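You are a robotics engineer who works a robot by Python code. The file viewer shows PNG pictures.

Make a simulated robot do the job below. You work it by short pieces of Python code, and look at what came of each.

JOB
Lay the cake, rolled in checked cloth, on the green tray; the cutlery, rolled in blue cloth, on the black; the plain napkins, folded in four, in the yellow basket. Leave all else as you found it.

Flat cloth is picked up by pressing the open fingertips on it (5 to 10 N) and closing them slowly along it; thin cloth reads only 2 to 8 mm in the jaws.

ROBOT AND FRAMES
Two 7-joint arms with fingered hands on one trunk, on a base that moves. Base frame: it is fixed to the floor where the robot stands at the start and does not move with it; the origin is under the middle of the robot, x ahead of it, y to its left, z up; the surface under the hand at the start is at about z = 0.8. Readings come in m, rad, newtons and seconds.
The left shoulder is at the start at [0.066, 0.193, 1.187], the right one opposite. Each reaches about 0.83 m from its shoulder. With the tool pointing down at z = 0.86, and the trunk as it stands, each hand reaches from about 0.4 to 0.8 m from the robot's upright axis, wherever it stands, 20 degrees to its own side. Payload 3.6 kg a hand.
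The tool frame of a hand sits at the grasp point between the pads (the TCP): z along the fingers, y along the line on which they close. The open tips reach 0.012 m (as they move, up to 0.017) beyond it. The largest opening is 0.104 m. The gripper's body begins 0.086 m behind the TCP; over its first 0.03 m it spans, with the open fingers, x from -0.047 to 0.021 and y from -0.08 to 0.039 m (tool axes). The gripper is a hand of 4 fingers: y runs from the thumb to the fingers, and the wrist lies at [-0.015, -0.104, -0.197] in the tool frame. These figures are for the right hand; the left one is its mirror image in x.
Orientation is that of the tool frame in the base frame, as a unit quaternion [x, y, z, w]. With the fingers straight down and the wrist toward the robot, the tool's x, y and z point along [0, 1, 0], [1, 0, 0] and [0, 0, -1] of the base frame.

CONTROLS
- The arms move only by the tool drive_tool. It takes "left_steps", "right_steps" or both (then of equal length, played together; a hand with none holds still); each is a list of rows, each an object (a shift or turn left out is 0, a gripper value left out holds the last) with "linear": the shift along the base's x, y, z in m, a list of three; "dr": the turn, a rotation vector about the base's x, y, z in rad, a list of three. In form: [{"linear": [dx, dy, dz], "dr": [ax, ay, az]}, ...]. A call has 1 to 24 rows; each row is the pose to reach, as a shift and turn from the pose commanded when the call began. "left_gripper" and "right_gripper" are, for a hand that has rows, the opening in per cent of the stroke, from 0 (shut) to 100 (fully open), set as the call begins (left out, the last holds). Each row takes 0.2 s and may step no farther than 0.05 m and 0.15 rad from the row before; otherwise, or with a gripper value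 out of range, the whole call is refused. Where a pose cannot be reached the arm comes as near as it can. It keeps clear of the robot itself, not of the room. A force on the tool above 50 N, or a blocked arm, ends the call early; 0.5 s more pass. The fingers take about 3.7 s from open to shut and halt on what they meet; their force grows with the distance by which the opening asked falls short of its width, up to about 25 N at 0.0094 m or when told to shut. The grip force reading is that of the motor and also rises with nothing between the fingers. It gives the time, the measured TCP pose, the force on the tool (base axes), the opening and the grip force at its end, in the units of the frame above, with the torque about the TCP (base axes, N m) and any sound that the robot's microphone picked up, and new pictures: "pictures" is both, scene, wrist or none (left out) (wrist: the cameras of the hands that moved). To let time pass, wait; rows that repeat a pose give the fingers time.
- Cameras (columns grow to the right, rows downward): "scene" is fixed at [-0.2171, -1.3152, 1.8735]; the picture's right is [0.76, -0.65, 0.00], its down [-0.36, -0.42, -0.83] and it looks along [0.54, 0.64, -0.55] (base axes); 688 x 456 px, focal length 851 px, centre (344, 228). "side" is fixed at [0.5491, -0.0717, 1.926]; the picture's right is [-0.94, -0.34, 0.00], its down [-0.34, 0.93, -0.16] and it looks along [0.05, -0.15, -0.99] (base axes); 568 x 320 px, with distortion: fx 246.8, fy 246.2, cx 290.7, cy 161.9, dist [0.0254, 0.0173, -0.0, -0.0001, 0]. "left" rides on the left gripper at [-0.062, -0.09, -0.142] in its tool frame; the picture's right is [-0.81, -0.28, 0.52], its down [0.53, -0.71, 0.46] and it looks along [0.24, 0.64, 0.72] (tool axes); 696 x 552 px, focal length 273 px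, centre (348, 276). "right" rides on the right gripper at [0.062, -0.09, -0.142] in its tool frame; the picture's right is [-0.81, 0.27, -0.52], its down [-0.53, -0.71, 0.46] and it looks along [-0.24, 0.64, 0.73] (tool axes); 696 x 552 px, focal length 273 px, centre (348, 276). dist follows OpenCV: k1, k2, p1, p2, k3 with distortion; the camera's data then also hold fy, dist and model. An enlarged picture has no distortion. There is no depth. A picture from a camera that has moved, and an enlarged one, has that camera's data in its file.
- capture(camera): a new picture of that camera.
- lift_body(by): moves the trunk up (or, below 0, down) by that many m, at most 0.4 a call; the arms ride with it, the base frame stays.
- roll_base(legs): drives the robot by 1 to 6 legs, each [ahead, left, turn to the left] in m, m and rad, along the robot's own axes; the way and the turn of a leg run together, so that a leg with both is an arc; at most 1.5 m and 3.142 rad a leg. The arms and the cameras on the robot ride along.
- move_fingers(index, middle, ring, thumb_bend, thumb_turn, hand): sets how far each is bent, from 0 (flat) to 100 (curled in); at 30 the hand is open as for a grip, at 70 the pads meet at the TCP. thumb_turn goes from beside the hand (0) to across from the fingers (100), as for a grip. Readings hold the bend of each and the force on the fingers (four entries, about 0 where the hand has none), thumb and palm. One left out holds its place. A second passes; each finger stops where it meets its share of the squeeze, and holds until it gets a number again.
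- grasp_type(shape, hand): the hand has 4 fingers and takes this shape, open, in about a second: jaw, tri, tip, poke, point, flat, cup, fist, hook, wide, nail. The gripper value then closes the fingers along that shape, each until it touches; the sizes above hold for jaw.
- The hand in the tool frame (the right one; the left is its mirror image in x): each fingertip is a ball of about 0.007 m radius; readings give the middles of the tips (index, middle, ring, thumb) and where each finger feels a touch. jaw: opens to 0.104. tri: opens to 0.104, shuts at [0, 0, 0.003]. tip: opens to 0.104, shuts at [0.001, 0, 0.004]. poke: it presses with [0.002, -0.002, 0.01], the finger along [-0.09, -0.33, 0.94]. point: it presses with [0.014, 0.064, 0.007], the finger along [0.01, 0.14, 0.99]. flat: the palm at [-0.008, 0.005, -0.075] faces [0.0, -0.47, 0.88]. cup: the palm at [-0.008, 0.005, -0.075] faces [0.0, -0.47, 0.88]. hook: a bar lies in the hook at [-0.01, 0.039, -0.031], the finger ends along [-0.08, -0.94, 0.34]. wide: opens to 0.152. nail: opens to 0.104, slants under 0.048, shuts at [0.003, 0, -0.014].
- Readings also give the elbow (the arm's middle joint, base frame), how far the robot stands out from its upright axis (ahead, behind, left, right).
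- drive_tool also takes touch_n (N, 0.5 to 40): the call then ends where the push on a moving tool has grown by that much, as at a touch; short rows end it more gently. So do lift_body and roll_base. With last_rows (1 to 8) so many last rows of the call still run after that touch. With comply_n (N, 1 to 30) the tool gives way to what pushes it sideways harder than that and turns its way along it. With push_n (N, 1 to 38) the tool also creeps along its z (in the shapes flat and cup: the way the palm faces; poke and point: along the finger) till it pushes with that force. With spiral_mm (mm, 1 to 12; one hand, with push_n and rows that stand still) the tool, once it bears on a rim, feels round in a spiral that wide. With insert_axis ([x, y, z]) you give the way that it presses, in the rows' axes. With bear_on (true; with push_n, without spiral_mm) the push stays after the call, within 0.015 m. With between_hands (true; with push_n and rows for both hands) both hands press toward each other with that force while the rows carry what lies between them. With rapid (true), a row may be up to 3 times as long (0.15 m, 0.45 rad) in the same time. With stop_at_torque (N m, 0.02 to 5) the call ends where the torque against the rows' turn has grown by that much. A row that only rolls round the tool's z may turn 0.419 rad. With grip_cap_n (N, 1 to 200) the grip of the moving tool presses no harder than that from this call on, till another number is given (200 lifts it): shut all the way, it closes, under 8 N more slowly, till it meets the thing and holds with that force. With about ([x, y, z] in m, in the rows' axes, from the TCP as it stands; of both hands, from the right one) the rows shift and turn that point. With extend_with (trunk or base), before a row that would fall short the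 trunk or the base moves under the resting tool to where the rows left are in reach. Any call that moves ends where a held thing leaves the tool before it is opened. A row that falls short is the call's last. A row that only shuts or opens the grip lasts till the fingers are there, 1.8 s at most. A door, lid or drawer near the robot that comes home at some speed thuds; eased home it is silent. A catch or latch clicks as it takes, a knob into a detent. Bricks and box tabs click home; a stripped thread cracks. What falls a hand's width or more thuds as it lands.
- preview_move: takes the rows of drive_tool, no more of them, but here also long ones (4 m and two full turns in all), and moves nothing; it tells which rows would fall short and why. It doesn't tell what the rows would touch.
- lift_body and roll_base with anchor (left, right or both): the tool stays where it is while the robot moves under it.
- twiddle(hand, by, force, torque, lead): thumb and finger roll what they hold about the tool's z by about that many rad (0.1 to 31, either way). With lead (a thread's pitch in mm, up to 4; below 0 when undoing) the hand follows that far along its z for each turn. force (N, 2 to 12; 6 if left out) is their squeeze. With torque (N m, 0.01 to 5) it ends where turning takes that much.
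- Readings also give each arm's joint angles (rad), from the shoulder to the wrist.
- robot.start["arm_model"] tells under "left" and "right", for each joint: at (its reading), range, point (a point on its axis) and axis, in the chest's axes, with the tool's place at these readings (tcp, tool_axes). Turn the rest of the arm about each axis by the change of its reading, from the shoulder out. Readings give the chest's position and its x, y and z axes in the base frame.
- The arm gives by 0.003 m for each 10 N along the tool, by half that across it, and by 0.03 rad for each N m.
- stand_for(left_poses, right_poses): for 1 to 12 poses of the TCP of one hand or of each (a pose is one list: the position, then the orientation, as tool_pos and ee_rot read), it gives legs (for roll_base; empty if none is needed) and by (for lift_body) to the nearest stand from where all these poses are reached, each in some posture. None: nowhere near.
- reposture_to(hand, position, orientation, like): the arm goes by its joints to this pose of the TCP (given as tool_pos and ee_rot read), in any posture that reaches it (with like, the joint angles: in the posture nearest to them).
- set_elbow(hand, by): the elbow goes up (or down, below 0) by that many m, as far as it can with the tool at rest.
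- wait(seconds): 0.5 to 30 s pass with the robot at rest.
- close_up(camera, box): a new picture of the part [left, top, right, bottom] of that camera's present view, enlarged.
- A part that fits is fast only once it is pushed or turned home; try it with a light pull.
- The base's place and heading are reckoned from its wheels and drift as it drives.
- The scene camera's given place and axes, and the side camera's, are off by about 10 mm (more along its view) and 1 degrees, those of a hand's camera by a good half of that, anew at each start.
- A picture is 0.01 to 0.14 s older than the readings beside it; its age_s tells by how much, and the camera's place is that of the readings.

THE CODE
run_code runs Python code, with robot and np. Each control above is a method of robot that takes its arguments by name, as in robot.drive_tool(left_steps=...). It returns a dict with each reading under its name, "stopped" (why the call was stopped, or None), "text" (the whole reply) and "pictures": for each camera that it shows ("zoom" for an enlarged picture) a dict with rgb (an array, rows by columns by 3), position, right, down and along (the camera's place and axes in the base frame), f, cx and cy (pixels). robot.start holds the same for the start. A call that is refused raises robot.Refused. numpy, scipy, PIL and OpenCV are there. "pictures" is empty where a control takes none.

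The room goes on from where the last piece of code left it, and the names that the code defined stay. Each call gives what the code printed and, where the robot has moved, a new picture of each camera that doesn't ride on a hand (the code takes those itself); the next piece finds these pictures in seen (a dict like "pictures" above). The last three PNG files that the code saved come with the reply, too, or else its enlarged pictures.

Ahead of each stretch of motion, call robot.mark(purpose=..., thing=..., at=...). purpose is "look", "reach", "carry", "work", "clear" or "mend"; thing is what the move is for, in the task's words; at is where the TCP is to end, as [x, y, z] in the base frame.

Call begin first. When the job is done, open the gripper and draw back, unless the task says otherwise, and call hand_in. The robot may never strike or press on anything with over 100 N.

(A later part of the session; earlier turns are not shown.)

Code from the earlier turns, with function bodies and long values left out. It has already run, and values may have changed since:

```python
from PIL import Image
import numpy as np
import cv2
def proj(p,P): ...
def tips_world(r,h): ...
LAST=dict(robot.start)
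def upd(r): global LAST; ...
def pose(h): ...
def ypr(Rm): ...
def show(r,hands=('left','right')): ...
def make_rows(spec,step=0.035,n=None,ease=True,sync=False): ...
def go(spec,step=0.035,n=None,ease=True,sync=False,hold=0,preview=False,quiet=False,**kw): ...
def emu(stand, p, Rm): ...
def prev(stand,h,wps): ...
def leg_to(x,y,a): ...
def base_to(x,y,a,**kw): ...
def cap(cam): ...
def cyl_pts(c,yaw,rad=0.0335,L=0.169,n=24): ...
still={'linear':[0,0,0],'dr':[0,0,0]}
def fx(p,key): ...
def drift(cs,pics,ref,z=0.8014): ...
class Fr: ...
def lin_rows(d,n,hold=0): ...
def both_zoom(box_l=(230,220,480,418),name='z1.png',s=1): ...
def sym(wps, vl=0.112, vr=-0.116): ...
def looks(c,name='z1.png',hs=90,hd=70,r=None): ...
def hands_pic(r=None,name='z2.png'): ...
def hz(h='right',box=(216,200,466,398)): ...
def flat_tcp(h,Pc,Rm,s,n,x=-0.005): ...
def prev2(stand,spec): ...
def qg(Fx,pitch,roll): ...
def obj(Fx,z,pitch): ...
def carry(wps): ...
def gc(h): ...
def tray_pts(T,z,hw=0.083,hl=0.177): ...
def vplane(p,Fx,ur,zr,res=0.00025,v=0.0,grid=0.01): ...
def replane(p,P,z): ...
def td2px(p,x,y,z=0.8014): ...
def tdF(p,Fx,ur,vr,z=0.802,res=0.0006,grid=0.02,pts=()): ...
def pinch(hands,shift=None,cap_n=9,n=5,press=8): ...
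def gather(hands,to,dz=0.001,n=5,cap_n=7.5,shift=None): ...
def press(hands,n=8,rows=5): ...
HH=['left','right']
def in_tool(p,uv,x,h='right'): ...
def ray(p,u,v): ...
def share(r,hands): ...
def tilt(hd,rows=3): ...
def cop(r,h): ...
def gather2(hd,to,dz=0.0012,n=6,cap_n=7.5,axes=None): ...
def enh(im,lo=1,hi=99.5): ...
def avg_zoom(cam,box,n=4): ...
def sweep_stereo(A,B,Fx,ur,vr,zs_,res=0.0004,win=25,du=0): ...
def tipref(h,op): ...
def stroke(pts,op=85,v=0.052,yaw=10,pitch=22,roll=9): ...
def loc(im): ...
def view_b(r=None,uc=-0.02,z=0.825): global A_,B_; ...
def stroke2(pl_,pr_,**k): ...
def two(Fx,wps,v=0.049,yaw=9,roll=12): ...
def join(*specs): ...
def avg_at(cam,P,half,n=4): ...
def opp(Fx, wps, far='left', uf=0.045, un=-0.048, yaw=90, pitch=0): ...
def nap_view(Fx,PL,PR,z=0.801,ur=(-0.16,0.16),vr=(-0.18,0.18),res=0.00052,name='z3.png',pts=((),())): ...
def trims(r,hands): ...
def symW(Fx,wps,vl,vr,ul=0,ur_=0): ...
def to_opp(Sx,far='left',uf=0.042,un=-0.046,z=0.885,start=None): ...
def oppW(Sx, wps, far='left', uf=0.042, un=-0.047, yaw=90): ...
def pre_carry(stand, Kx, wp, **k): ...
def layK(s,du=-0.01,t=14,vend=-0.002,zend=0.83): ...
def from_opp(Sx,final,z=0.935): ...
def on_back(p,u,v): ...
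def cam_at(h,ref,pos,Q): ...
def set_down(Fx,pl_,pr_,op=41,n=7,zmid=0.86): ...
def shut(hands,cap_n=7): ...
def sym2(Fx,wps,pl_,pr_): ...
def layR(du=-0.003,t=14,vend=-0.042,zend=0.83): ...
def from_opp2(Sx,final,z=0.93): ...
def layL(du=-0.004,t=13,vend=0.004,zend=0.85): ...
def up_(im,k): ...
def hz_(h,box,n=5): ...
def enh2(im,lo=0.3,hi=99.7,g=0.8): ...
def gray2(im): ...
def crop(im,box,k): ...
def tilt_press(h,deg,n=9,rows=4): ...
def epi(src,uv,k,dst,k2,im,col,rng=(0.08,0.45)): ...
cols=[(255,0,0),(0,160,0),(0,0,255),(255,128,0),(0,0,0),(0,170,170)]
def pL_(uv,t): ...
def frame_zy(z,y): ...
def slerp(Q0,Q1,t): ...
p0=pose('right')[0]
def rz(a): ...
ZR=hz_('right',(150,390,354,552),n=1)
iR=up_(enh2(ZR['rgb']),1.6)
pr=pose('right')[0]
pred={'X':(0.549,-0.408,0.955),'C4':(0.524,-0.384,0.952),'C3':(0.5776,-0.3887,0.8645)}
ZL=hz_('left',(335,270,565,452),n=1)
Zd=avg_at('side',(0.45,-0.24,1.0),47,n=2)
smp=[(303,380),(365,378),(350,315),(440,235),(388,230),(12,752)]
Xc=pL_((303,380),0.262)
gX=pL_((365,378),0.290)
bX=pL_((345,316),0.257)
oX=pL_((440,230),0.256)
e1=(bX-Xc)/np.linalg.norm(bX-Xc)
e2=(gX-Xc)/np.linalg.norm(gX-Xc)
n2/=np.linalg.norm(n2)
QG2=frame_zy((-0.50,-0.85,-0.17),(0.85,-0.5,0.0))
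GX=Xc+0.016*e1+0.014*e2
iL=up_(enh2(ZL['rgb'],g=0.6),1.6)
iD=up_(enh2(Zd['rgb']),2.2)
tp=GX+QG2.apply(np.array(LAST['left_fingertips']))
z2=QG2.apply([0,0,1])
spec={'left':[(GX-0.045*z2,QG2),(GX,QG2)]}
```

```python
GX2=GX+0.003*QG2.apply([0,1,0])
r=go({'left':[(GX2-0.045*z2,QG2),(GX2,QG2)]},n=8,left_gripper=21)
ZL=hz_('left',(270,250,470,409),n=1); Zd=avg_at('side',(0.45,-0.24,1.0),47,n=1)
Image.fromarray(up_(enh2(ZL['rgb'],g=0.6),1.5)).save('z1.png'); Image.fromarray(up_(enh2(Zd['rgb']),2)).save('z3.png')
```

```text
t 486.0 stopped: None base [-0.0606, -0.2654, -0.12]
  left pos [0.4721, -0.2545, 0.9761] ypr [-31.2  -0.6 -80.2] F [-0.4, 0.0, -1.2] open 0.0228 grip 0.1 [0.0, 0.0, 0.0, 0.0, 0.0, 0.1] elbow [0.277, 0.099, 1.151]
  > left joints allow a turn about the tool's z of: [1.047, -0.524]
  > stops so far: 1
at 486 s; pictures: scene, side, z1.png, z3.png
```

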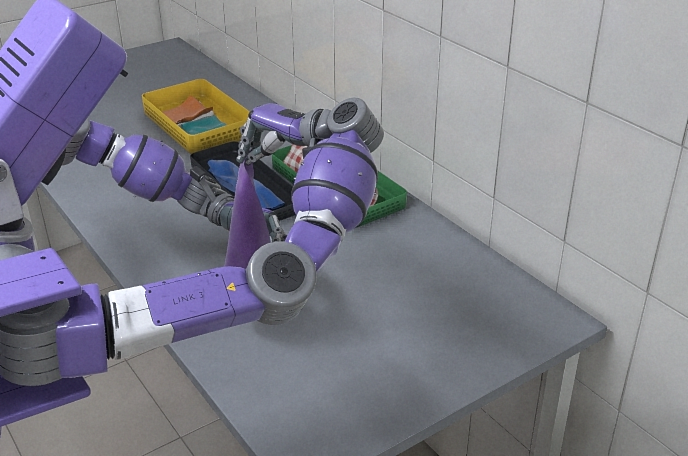

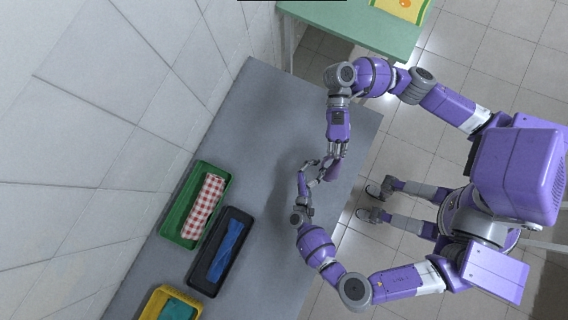

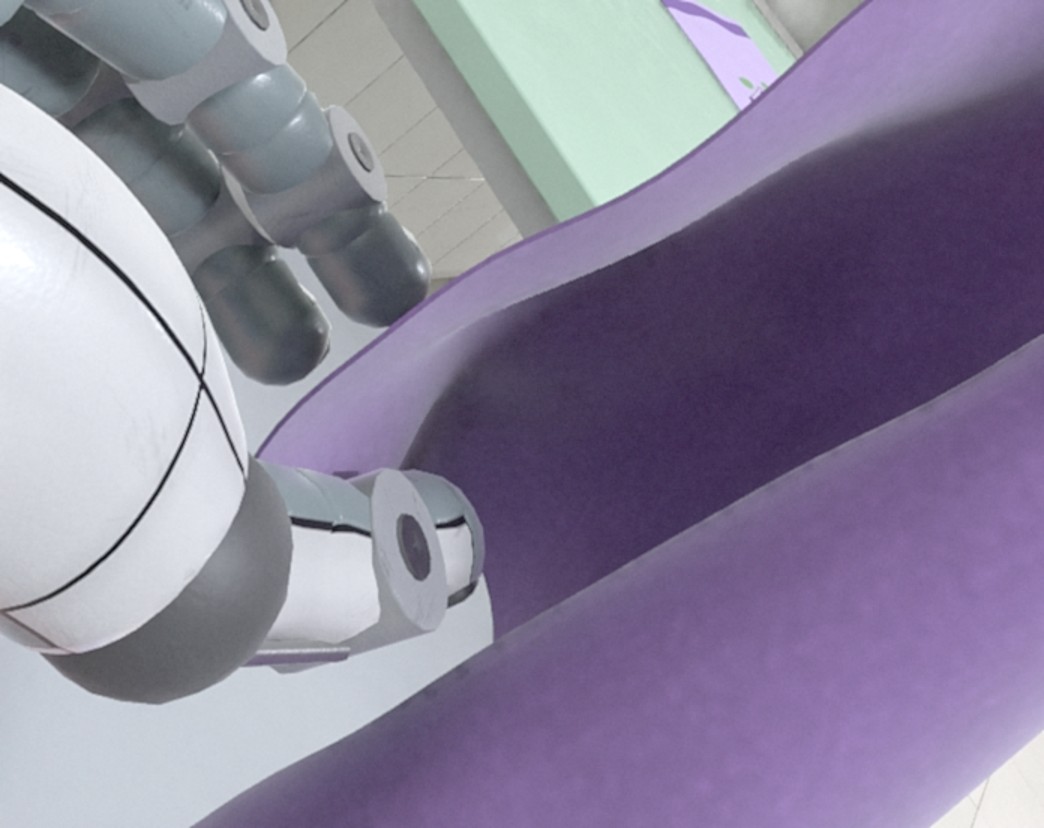

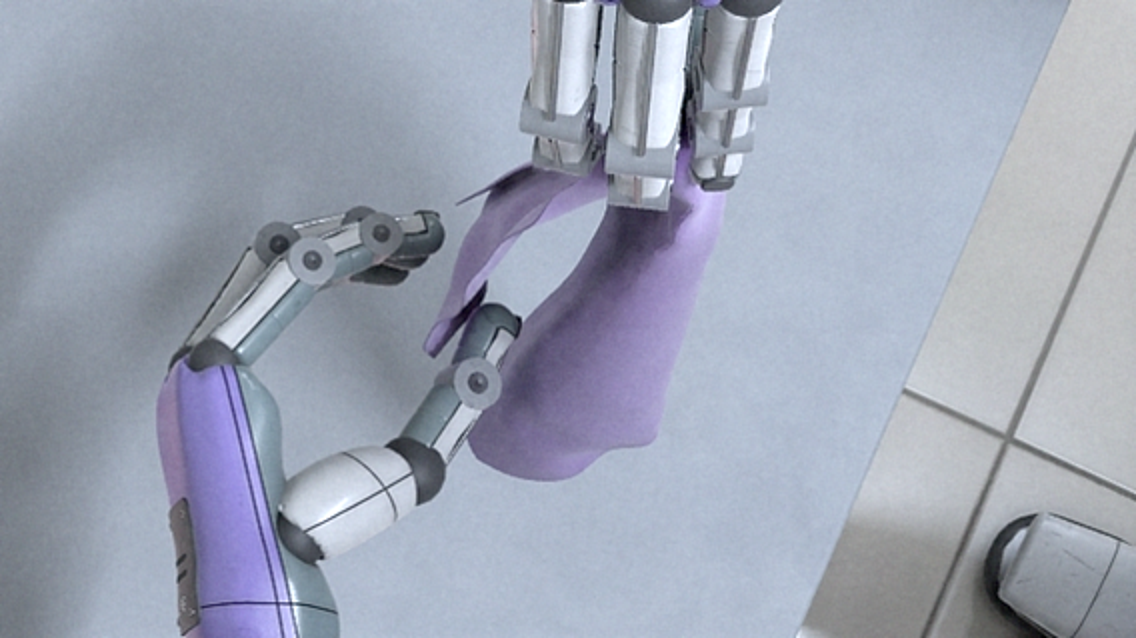

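```python
r=shut(['left'],cap_n=9)
pl,QL0=pose('left'); pr,QR0=pose('right'); print(np.linalg.norm(pl-pr))
Pf=Fr((0.40,-0.32),-6.0)
c0=(pl+pr)/2; c1=Pf(0,0,1.10); d0=(pl-pr)/np.linalg.norm(pl-pr); d1=Pf.R.apply([0,1,0])
QL1=Pf.q(0,0,0); QR1=Pf.q(90,-35,0)
spec={'left':[],'right':[]}
for t,Lg_ in ((0.25,0.212),(0.5,0.21),(0.75,0.212),(1,0.217)):
    om=np.arccos(d0@d1); d=(np.sin((1-t)*om)*d0+np.sin(t*om)*d1)/np.sin(om); c=c0+t*(c1-c0)+np.array([0,0,0.045*np.sin(np.pi*t)])
    spec['left'].append((c+d*Lg_/2,slerp(QL0,QL1,t))); spec['right'].append((c-d*Lg_/2,slerp(QR0,QR1,t)))
print([[w[0].round(3) for w in spec[h]] for h in HH])
go(spec,n=16,sync=True,preview=True)
ZL=hz_('left',(270,250,470,409),n=1); Image.fromarray(up_(enh2(ZL['rgb'],g=0.6),1.2)).save('z1.png')
```

```text
shut [(0.0, 9.4)] None
0.21672150331704512
[[array([ 0.46 , -0.231,  1.025]), array([ 0.446, -0.215,  1.066]), array([ 0.43 , -0.208,  1.09 ]), array([ 0.411, -0.212,  1.1  ])], [array([ 0.424, -0.322,  1.213]), array([ 0.41 , -0.367,  1.207]), array([ 0.398, -0.403,  1.166]), array([ 0.389, -0.428,  1.1  ])]]
16 rows: left hand would fall short: row 7, 8, 9, 10, 11, 12, 13, 14, 15, 16 (row 7: joint 3, 7 at its end (1 is at the shoulder); short by 0.007 m and 0.052 rad; another posture of the arm reaches the last pose; with extend_with the robot looks for a place from which the rows are in reach)
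left fingertips at the last pose, as now bent (base frame): [[0.414, -0.219, 1.096], [0.413, -0.201, 1.095], [0.414, -0.184, 1.099], [0.403, -0.211, 1.096]]
right fingertips at the last pose, as now bent (base frame): [[0.382, -0.424, 1.098], [0.4, -0.422, 1.098], [0.417, -0.43, 1.1], [0.393, -0.43, 1.094]]
at 488 s; pictures: scene, side, z1.png
```

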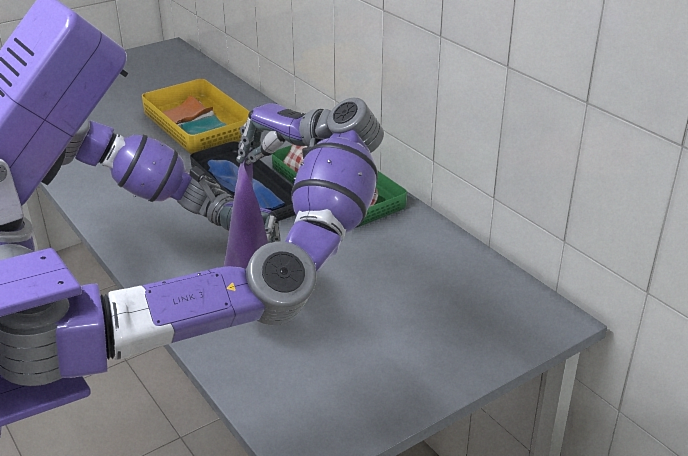

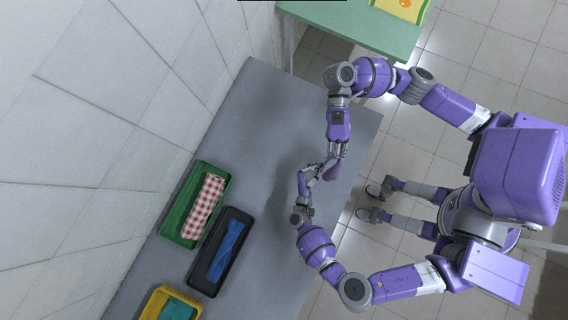

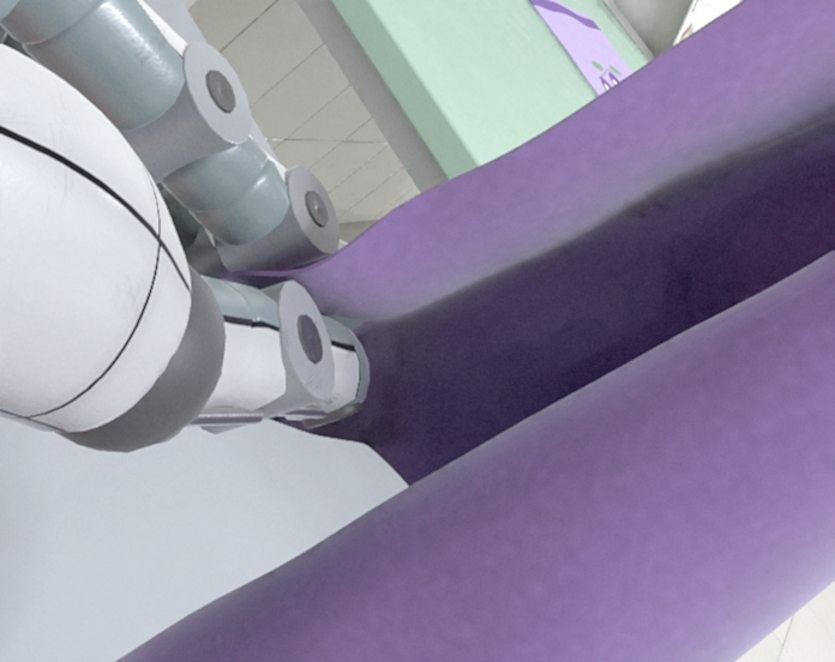

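```python
def swing(c1,QL1,QR1,bump=0.02,Lend=0.217):
    spec={'left':[],'right':[]}
    for t,Lg_ in ((0.25,0.212),(0.5,0.21),(0.75,0.212),(1,Lend)):
        om=np.arccos(d0@d1); d=(np.sin((1-t)*om)*d0+np.sin(t*om)*d1)/np.sin(om); c=c0+t*(c1-c0)+np.array([0,0,bump*np.sin(np.pi*t)])
        spec['left'].append((c+d*Lg_/2,slerp(QL0,QL1,t))); spec['right'].append((c-d*Lg_/2,slerp(QR0,QR1,t)))
    return spec
for (z_,pt,rl) in ((1.07,-15,-15),(1.07,-25,-10),(1.07,-32,-10)):
    spec=swing(Pf(0,0,z_),Pf.q(0,pt,rl),Pf.q(90,-35,0)); print(z_,pt,rl); go(spec,n=16,sync=True,preview=True)
```

```text
1.07 -15 -15
16 rows: left hand would fall short: row 9, 10, 11, 12, 13, 14, 15, 16 (row 9: joint 3, 7 at its end (1 is at the shoulder); short by 0.011 m and 0.105 rad; another posture of the arm reaches the last pose; with extend_with the robot looks for a place from which the rows are in reach)
left fingertips at the last pose, as now bent (base frame): [[0.414, -0.22, 1.069], [0.415, -0.203, 1.063], [0.414, -0.185, 1.062], [0.404, -0.213, 1.065]]
right fingertips at the last pose, as now bent (base frame): [[0.382, -0.424, 1.068], [0.4, -0.422, 1.068], [0.417, -0.43, 1.07], [0.393, -0.43, 1.064]]
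1.07 -25 -10
16 rows: left hand would fall short: row 14, 15, 16 (row 14: joint 4 at its end (1 is at the shoulder); short by 0.006 m and 0.07 rad; the last pose is in reach with the trunk moved by 0.05 m; with extend_with the robot looks for a place from which the rows are in reach)
left fingertips at the last pose, as now bent (base frame): [[0.415, -0.22, 1.069], [0.415, -0.202, 1.064], [0.415, -0.185, 1.064], [0.406, -0.213, 1.063]]
right fingertips at the last pose, as now bent (base frame): [[0.382, -0.424, 1.068], [0.4, -0.422, 1.068], [0.417, -0.43, 1.07], [0.393, -0.43, 1.064]]
1.07 -32 -10
16 rows: left hand would fall short: row 13, 14, 15, 16 (row 13: joint 4 at its end (1 is at the shoulder); short by 0.006 m and 0.07 rad; the last pose is in reach with the trunk moved by 0.1 m; with extend_with the robot looks for a place from which the rows are in reach)
left fingertips at the last pose, as now bent (base frame): [[0.415, -0.22, 1.07], [0.416, -0.202, 1.065], [0.415, -0.185, 1.064], [0.407, -0.213, 1.063]]
right fingertips at the last pose, as now bent (base frame): [[0.382, -0.424, 1.068], [0.4, -0.422, 1.068], [0.417, -0.43, 1.07], [0.393, -0.43, 1.064]]
at 488 s; pictures: scene, side
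```

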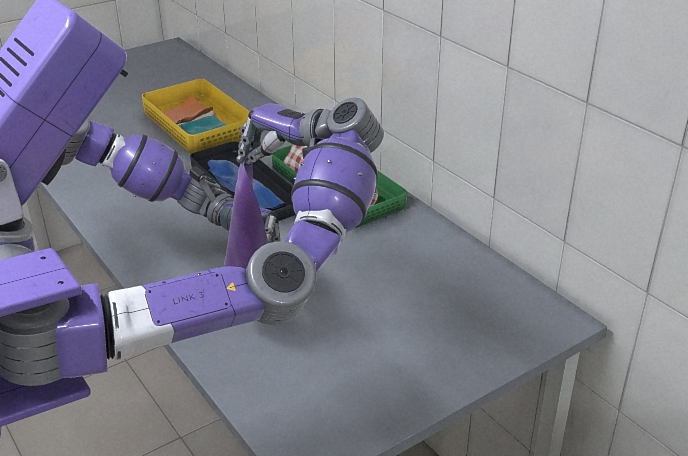

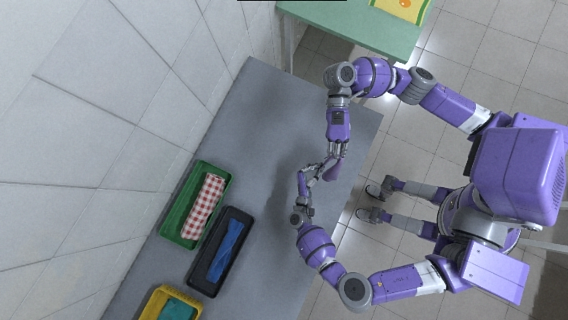

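```python
spec=swing(Pf(0.045,0,1.07),Pf.q(0,-24,-10),Pf.q(90,-35,0))
r=go(spec,n=16,sync=True,preview=True)
if 'every row is in reach' in r['text']:
    robot.mark(purpose='work',thing='purple napkin',at=[float(x) for x in spec['left'][-1][0]])
    r=go(spec,n=16,sync=True)
    PL,PR=hands_pic(None,'z1.png')
    Zs=avg_at('scene',(0.45,-0.32,0.95),120,n=1); Image.fromarray(up_(enh2(Zs['rgb']),1.6)).save('z2.png')
```

```text
16 rows: every row is in reach
left fingertips at the last pose, as now bent (base frame): [[0.46, -0.224, 1.069], [0.46, -0.207, 1.064], [0.46, -0.19, 1.064], [0.45, -0.217, 1.063]]
right fingertips at the last pose, as now bent (base frame): [[0.427, -0.429, 1.068], [0.445, -0.427, 1.068], [0.461, -0.435, 1.07], [0.437, -0.435, 1.064]]
t 491.9 stopped: None base [-0.0606, -0.2654, -0.12]
  left pos [0.4556, -0.218, 1.07] ypr [ -6.4 -24.  -10.2] F [-0.5, -4.4, -0.9] open 0.0 grip 9.2 [0.0, 0.0, 0.1, 0.0, 0.0, 0.1] elbow [0.243, 0.106, 1.311]
  right pos [0.4333, -0.4316, 1.0697] ypr [ 84.6 -34.9   0. ] F [1.5, 5.5, -0.6] open 0.0 grip 8.8 [0.1, 0.0, 0.1, 0.1, 0.0, 0.0] elbow [0.161, -0.705, 1.094]
  > left joints allow a turn about the tool's z of: [0.873, -1.396]
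  > right joints allow a turn about the tool's z of: [4.363, -2.094]
  > stops so far: 1
at 493 s; pictures: scene, side, z1.png, z2.png
```

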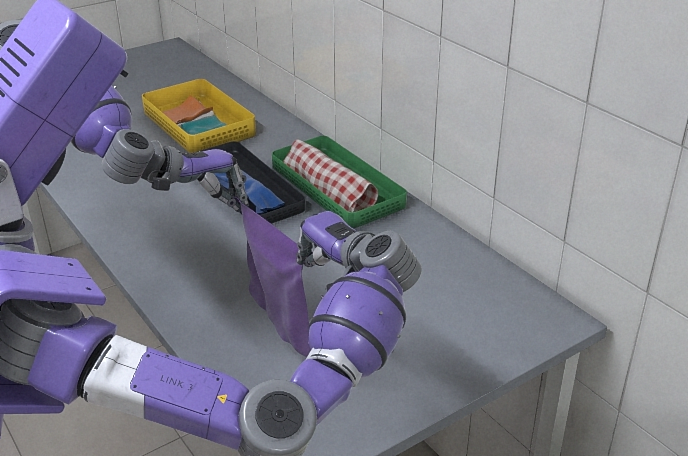

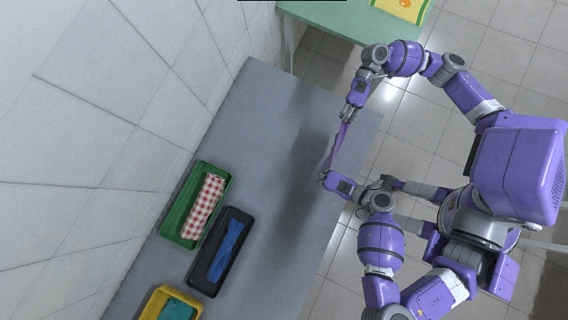

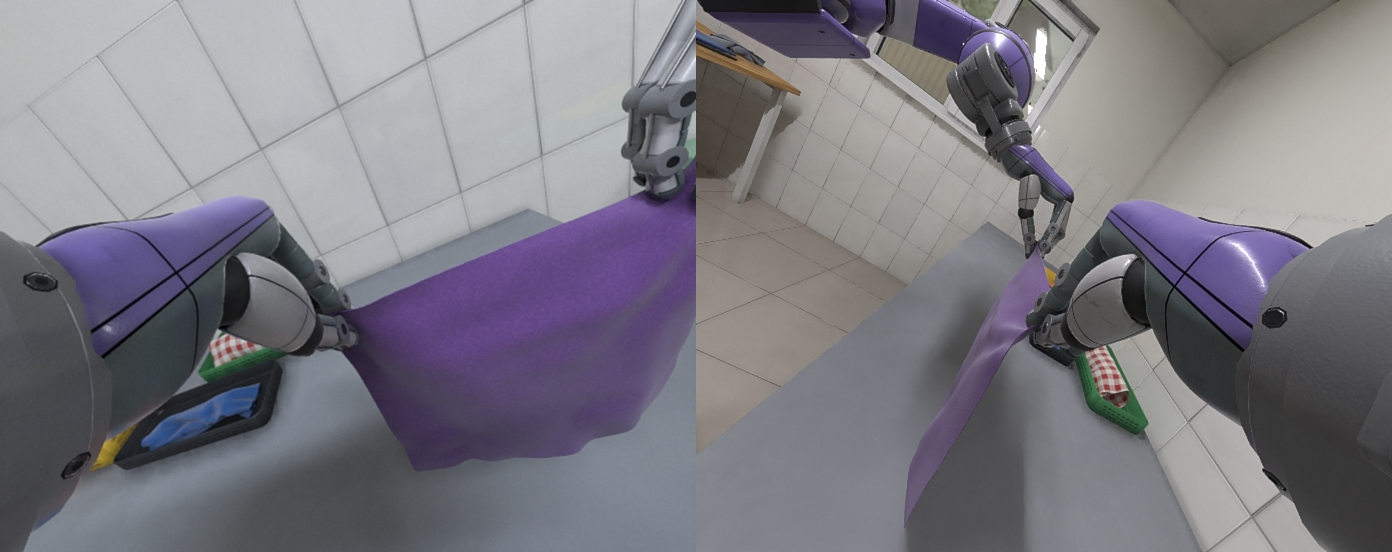

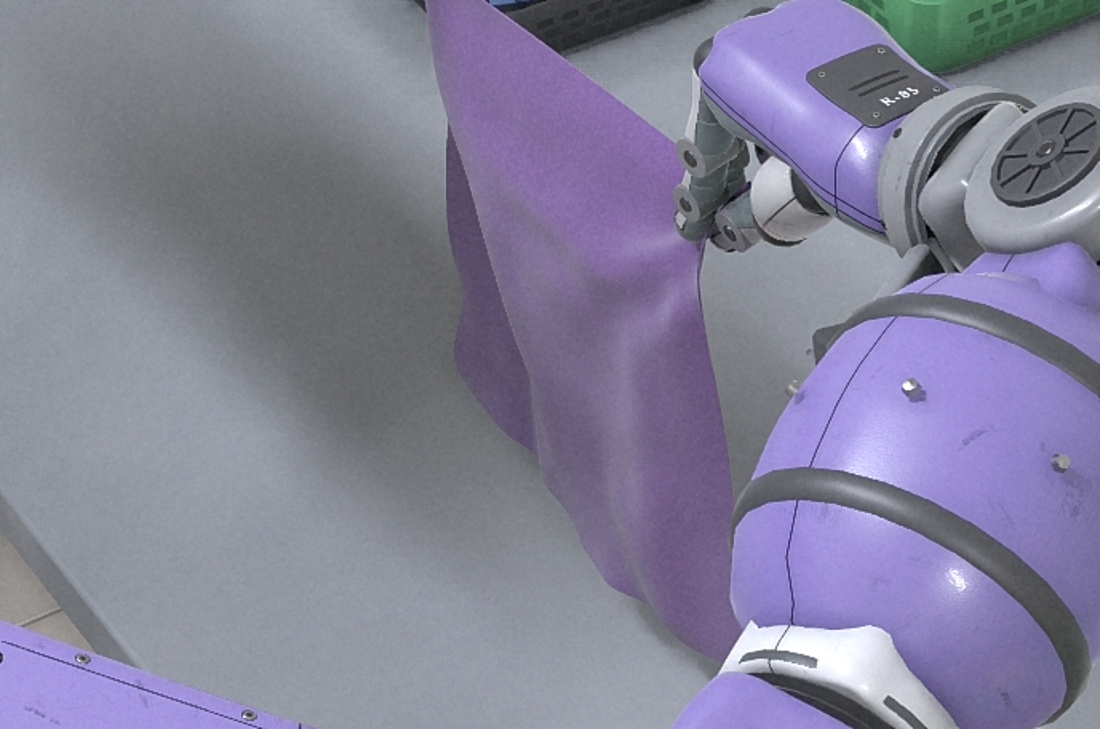

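```python
def two_c(wps,Lg_=0.2115,dv=0.0,skew=0.0):
    # wps: (u,z,left pitch,right pitch)
    return {'left':[(Pf(u+skew,dv+Lg_/2,z),Pf.q(0,pl_,-10)) for u,z,pl_,pr_ in wps],'right':[(Pf(u-skew,dv-Lg_/2,z),Pf.q(90,pr_,0)) for u,z,pl_,pr_ in wps]}
s1=two_c([(0.11,1.07,-24,-35),(0.19,1.064,-24,-35)])
s2=two_c([(0.155,1.035,-22,-35),(0.10,0.985,-17,-35),(0.05,0.945,-10,-33),(0.02,0.925,-5,-32)])
s3=two_c([(0.07,0.91,8,-30),(0.12,0.875,20,-28),(0.15,0.826,28,-26)])
go(join(s1,s2,s3),n=24,sync=True,preview=True)
```

```text
24 rows: right hand would fall short: row 6, 7, 23, 24 (row 6: the arm is stretched; short by 0.01 m and 0.0 rad; the last pose is in reach with the trunk moved by -0.15 m; with extend_with the robot looks for a place from which the rows are in reach)
left fingertips at the last pose, as now bent (base frame): [[0.561, -0.237, 0.821], [0.56, -0.219, 0.821], [0.563, -0.202, 0.821], [0.553, -0.229, 0.826]]
right fingertips at the last pose, as now bent (base frame): [[0.532, -0.438, 0.824], [0.55, -0.434, 0.823], [0.566, -0.444, 0.826], [0.542, -0.444, 0.822]]
at 494 s; pictures: scene, side
```

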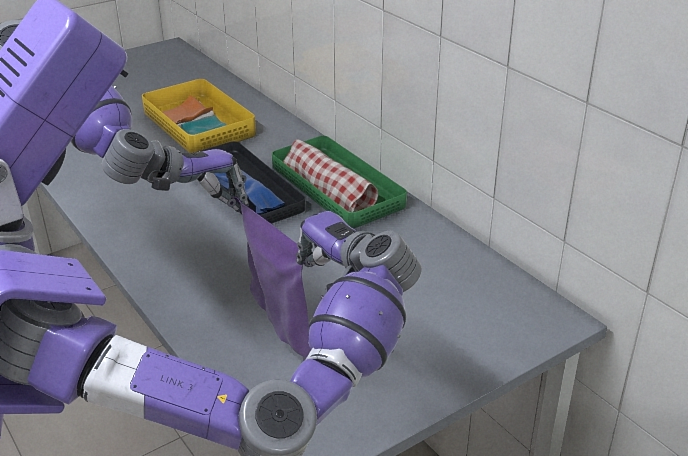

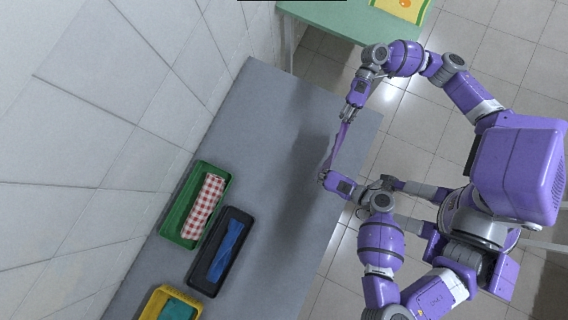

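```python
s1=two_c([(0.09,1.07,-24,-35),(0.145,1.064,-24,-35)])
s2=two_c([(0.11,1.035,-22,-35),(0.055,0.985,-16,-35),(0.005,0.945,-8,-33),(-0.025,0.925,-3,-32)])
s3=two_c([(0.025,0.91,8,-30),(0.075,0.875,20,-28),(0.112,0.826,28,-26)])
r=go(join(s1,s2,s3),n=24,sync=True,preview=True)
if 'every row is in reach' in r['text']:
    robot.mark(purpose='work',thing='purple napkin',at=[float(x) for x in s2['left'][-1][0]])
    r=go(join(s1,s2),n=20,sync=True)
    PL,PR=hands_pic(None,'z1.png')
    Zs=avg_at('scene',(0.45,-0.32,0.85),100,n=1); Zd=avg_at('side',(0.45,-0.32,0.82),55,n=1)
    Image.fromarray(np.hstack([enh2(Zs['rgb']),up_(enh2(Zd['rgb']),456/319+0.001)[:456]])).save('z2.png')
    nap_view(Pf,PL,PR,ur=(-0.08,0.22),vr=(-0.17,0.17))
```

```text
24 rows: every row is in reach
left fingertips at the last pose, as now bent (base frame): [[0.523, -0.233, 0.821], [0.522, -0.215, 0.821], [0.525, -0.198, 0.821], [0.515, -0.225, 0.826]]
right fingertips at the last pose, as now bent (base frame): [[0.494, -0.434, 0.824], [0.512, -0.431, 0.823], [0.528, -0.44, 0.826], [0.504, -0.44, 0.822]]
t 498.0 stopped: None base [-0.0606, -0.2654, -0.12]
  left pos [0.3859, -0.2113, 0.925] ypr [ -5.7  -3.2 -10. ] F [-0.2, -3.5, -1.2] open 0.0 grip 9.1 [0.0, 0.0, 0.1, 0.0, 0.0, 0.0] elbow [0.267, 0.112, 1.228]
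  right pos [0.3649, -0.4232, 0.9251] ypr [ 83.9 -32.    0.2] F [1.7, 5.2, -0.4] open 0.0 grip 8.9 [0.0, 0.0, 0.0, 0.0, 0.0, 0.0] elbow [0.091, -0.725, 1.051]
  > left joints allow a turn about the tool's z of: [0.873, -1.396]
  > right joints allow a turn about the tool's z of: [0.698, -2.269]
  > stops so far: 1
at 499 s; pictures: scene, side, z1.png, z2.png, z3.png
```

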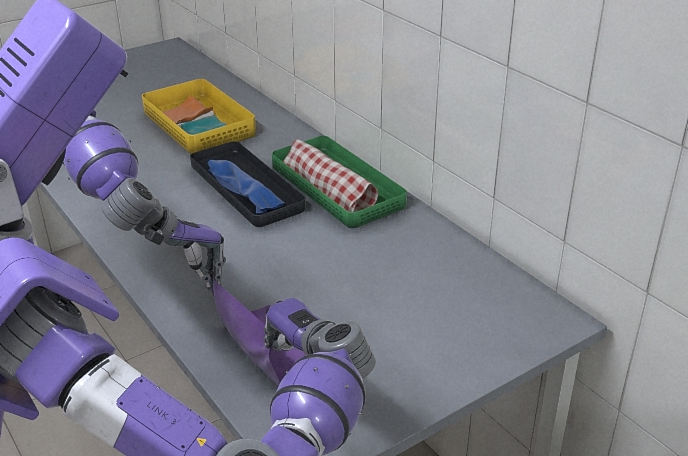

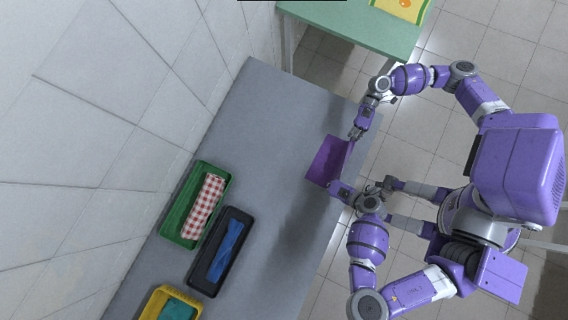

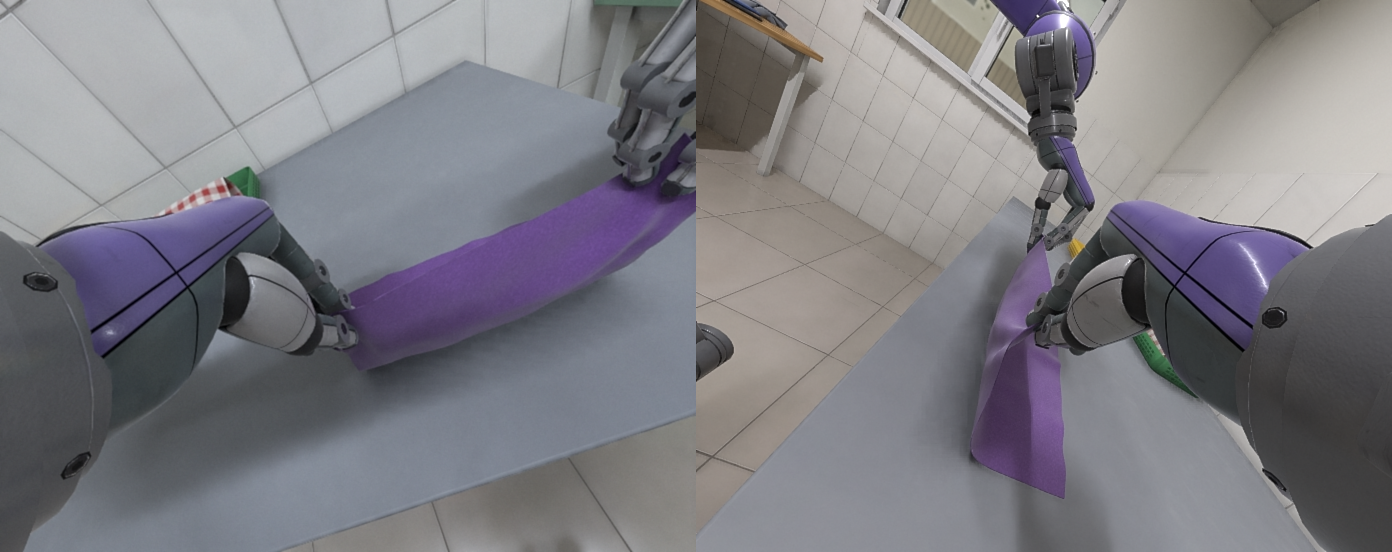

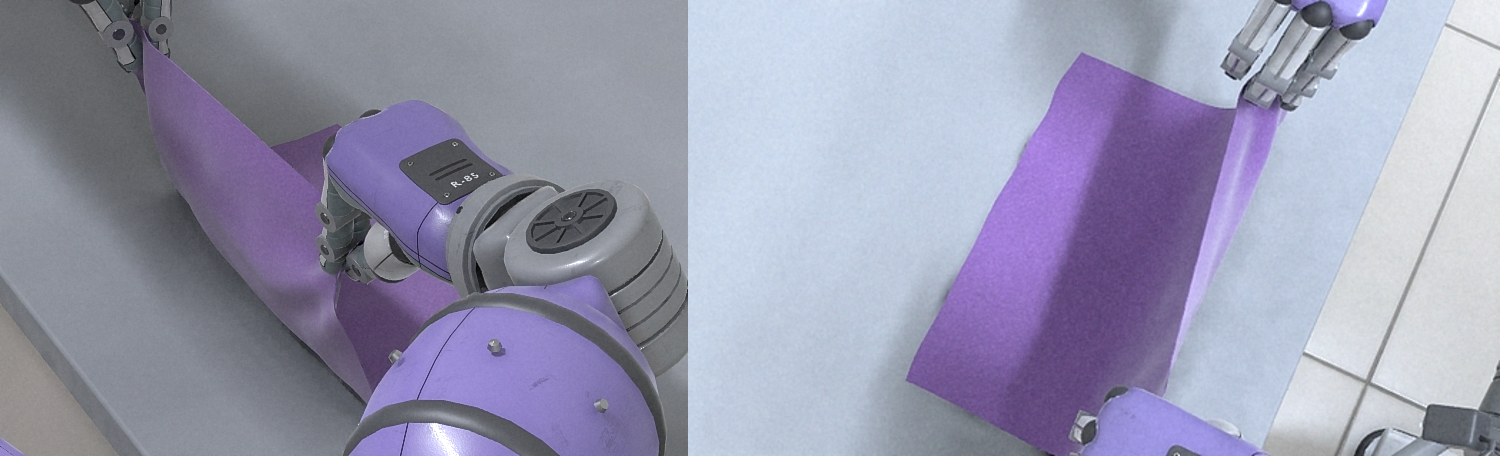

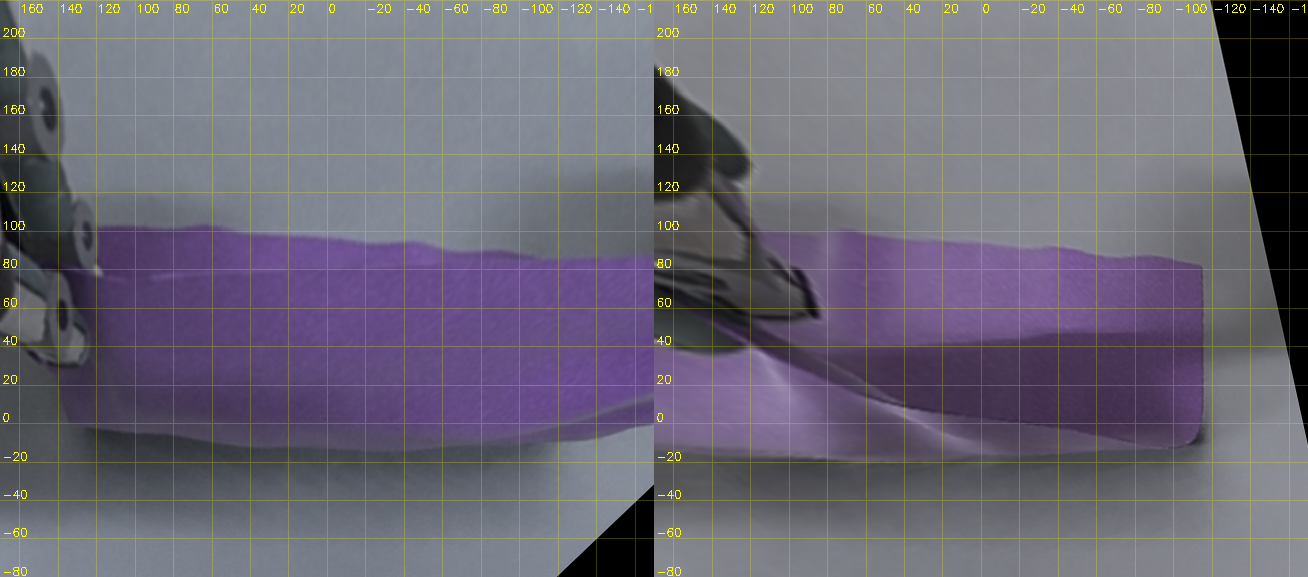

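```python
Zd=avg_at('side',(0.45,-0.32,0.82),55,n=3)
ZR=hz_('right',(250,300,420,520),n=2); ZL=hz_('left',(320,200,560,390),n=2)
a=tdF(Zd,Pf,(-0.06,0.16),(-0.17,0.17),z=0.802,res=0.0005); b=tdF(ZR,Pf,(-0.06,0.16),(-0.17,0.17),z=0.802,res=0.0005)
Image.fromarray(np.hstack([enh(a),enh(b)])).save('z1.png')
```

```text
at 499 s; pictures: z1.png
```

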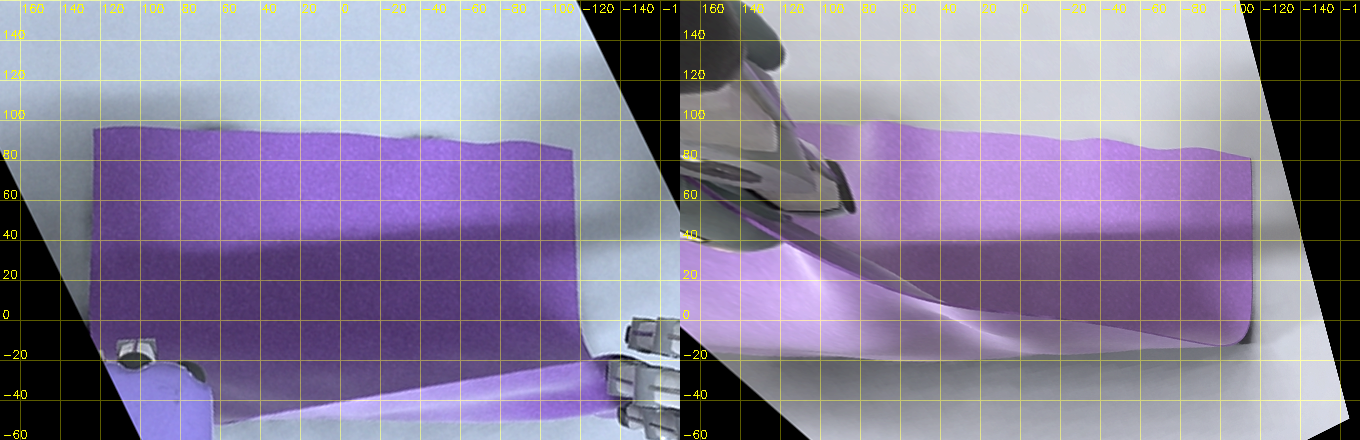

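```python
s3=join(two_c([(0.006,0.905,6,-31)],0.2095,0.002,0.004),two_c([(0.036,0.877,15,-30)],0.209,0.0035,0.007),two_c([(0.058,0.85,23,-28),(0.07,0.829,28,-27)],0.208,0.0045,0.009))
r=go(s3,n=11,sync=True,preview=True)
if 'every row is in reach' in r['text']:
    robot.mark(purpose='work',thing='purple napkin',at=[float(x) for x in s3['left'][-1][0]])
    r=go(s3,n=11,sync=True)
    PL,PR=hands_pic(None,'z1.png')
    Zs=avg_at('scene',(0.45,-0.32,0.82),80,n=1); Zd=avg_at('side',(0.45,-0.32,0.82),50,n=2)
    Image.fromarray(np.hstack([enh2(Zs['rgb']),up_(enh2(Zd['rgb']),456/319+0.001)[:456]])).save('z2.png')
    nap_view(Pf,PL,PR,ur=(-0.08,0.18),vr=(-0.17,0.17))
```

```text
11 rows: every row is in reach
left fingertips at the last pose, as now bent (base frame): [[0.491, -0.228, 0.824], [0.49, -0.21, 0.824], [0.493, -0.193, 0.823], [0.483, -0.22, 0.829]]
right fingertips at the last pose, as now bent (base frame): [[0.443, -0.422, 0.826], [0.462, -0.418, 0.826], [0.478, -0.428, 0.829], [0.453, -0.428, 0.825]]
t 501.3 stopped: None base [-0.0606, -0.2654, -0.12]
  left pos [0.4897, -0.2204, 0.8293] ypr [ -6.3  28.1 -10.1] F [-0.5, -1.7, -0.8] open 0.0 grip 9.1 [0.0, 0.1, 0.0, 0.0, 0.1, 0.0] elbow [0.32, 0.022, 1.177]
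  right pos [0.4499, -0.4253, 0.8298] ypr [ 83.9 -27.   -0.3] F [1.3, 2.4, -0.2] open 0.0 grip 9.4 [0.0, 0.0, 0.0, 0.1, 0.1, 0.0] elbow [0.165, -0.654, 1.018]
  > left joints allow a turn about the tool's z of: [1.222, -1.571]
  > right joints allow a turn about the tool's z of: [0.873, -1.571]
  > stops so far: 1
at 501 s; pictures: scene, side, z1.png, z2.png, z3.png
```

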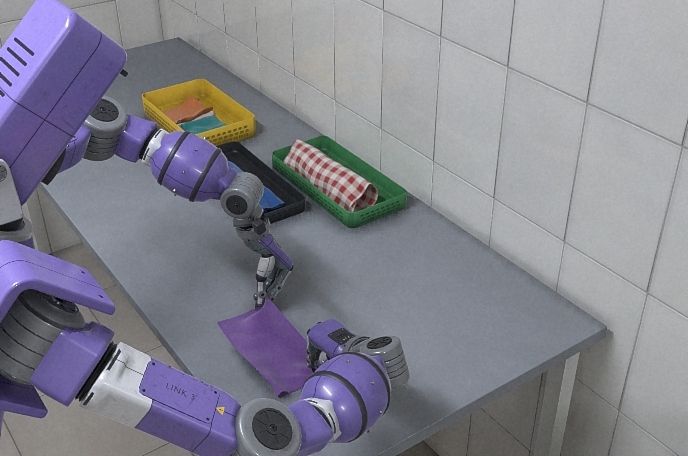

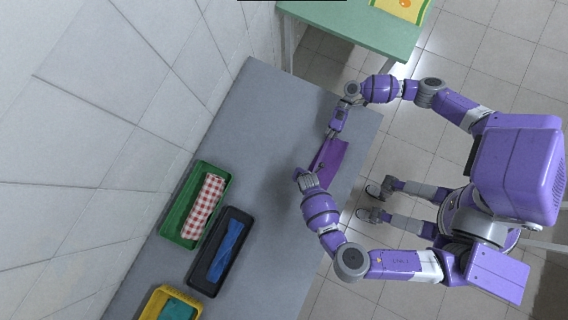

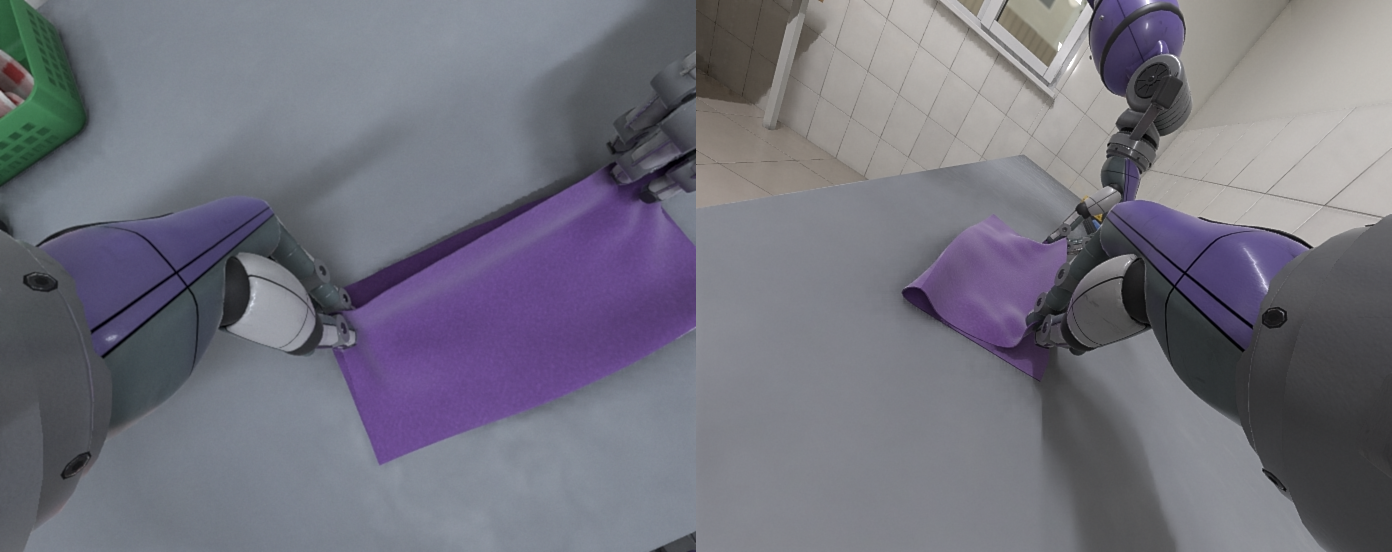

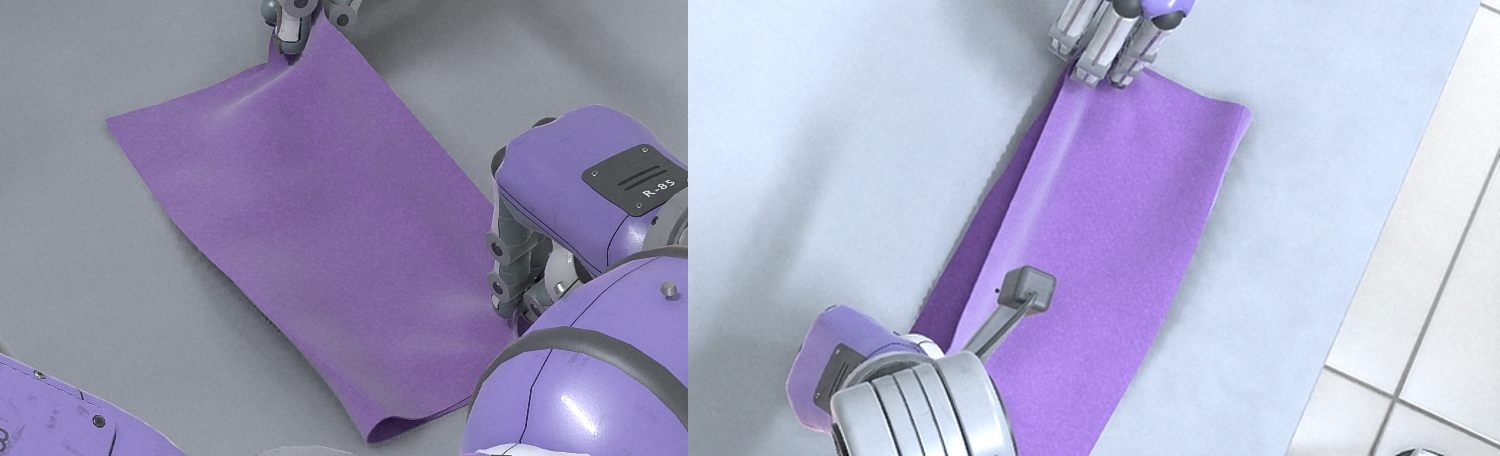

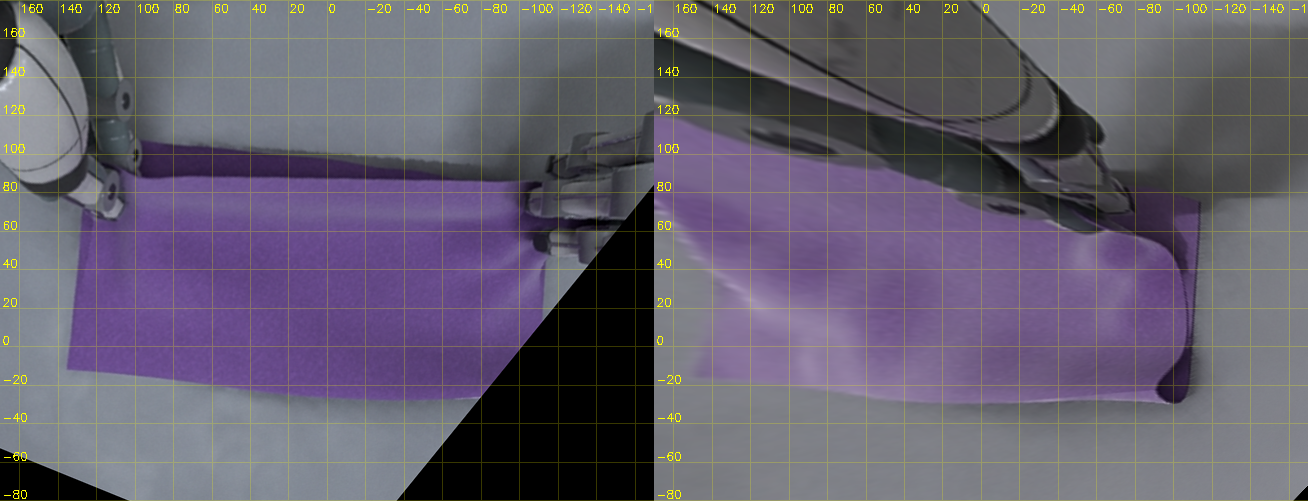

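```python
Sf=Fr(Pf(0.037,0.009,0)[:2],-11.0); KP_=dict(uf=0.039,un=-0.047)
pl,QL0=pose('left'); pr,QR0=pose('right')
rel={'left':[(pl+Pf.R.apply([0.005,0,0.001]),QL0),(pl+Pf.R.apply([0.018,0.002,0.006]),Pf.q(0,24,-8))],
     'right':[(pr+Pf.R.apply([0.001,-0.003,0.002]),QR0),(pr+Pf.R.apply([0.004,-0.016,0.010]),Pf.q(90,-22,0))]}
o=oppW(Sf,[(0,0,0.885,0)],**KP_)
up2={'left':[(Pf(0.105,0.11,0.868),Pf.q(-8,12,-4)),(Sf(0.058,0.075,0.90),Sf.q(-48,3,0)),(Sf(0.042,0.03,0.895),Sf.q(-80,0,0)),o['left'][0]],
     'right':[(Pf(0.055,-0.125,0.87),Pf.q(89,-14,0)),(Sf(-0.02,-0.09,0.90),Sf.q(90,-5,0)),(Sf(-0.044,-0.035,0.895),Sf.q(90,0,0)),o['right'][0]]}
r=go(join(rel,up2,oppW(Sf,[(0,0,0.8165,0)],**KP_)),n=24,sync=True,preview=True)
```

```text
24 rows: every row is in reach
left fingertips at the last pose, as now bent (base frame): [[0.469, -0.326, 0.811], [0.488, -0.325, 0.811], [0.504, -0.327, 0.815], [0.477, -0.316, 0.812]]
right fingertips at the last pose, as now bent (base frame): [[0.385, -0.304, 0.812], [0.403, -0.303, 0.809], [0.419, -0.312, 0.815], [0.395, -0.311, 0.813]]
at 501 s; pictures: scene, side
```

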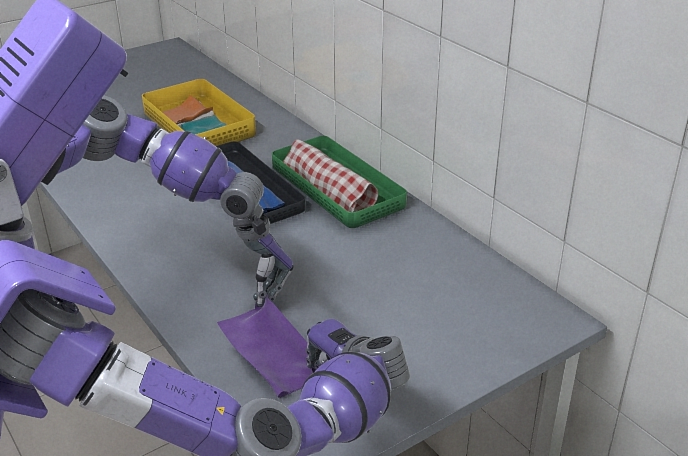

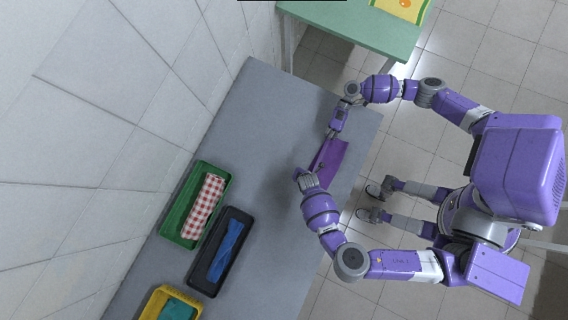

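```python
robot.mark(purpose='clear',thing='purple napkin',at=[float(x) for x in rel['left'][-1][0]])
rows=make_rows(rel,0.035,4,False,True)
for k in rows: rows[k]=[still,still]+rows[k]
r=upd(robot.drive_tool(**rows,left_gripper=28,right_gripper=25)); show(r)
PL,PR=hands_pic(None,'z1.png')
```

```text
t 503.8 stopped: None base [-0.0606, -0.2654, -0.12]
  left pos [0.5087, -0.2205, 0.8358] ypr [-5.9 23.8 -8.1] F [-0.5, -0.3, -1.0] open 0.0297 grip 0.1 [0.0, 0.0, 0.0, 0.0, 0.1, 0.0] elbow [0.323, 0.015, 1.188]
  right pos [0.4521, -0.4422, 0.8392] ypr [ 83.9 -22.   -0.2] F [0.7, 1.1, -0.5] open 0.0267 grip 0.1 [0.0, 0.0, 0.0, 0.0, 0.0, 0.0] elbow [0.1679, -0.663, 1.032]
  > left joints allow a turn about the tool's z of: [1.222, -1.396]
  > right joints allow a turn about the tool's z of: [0.698, -1.745]
  > stops so far: 1
at 504 s; pictures: scene, side, z1.png
```

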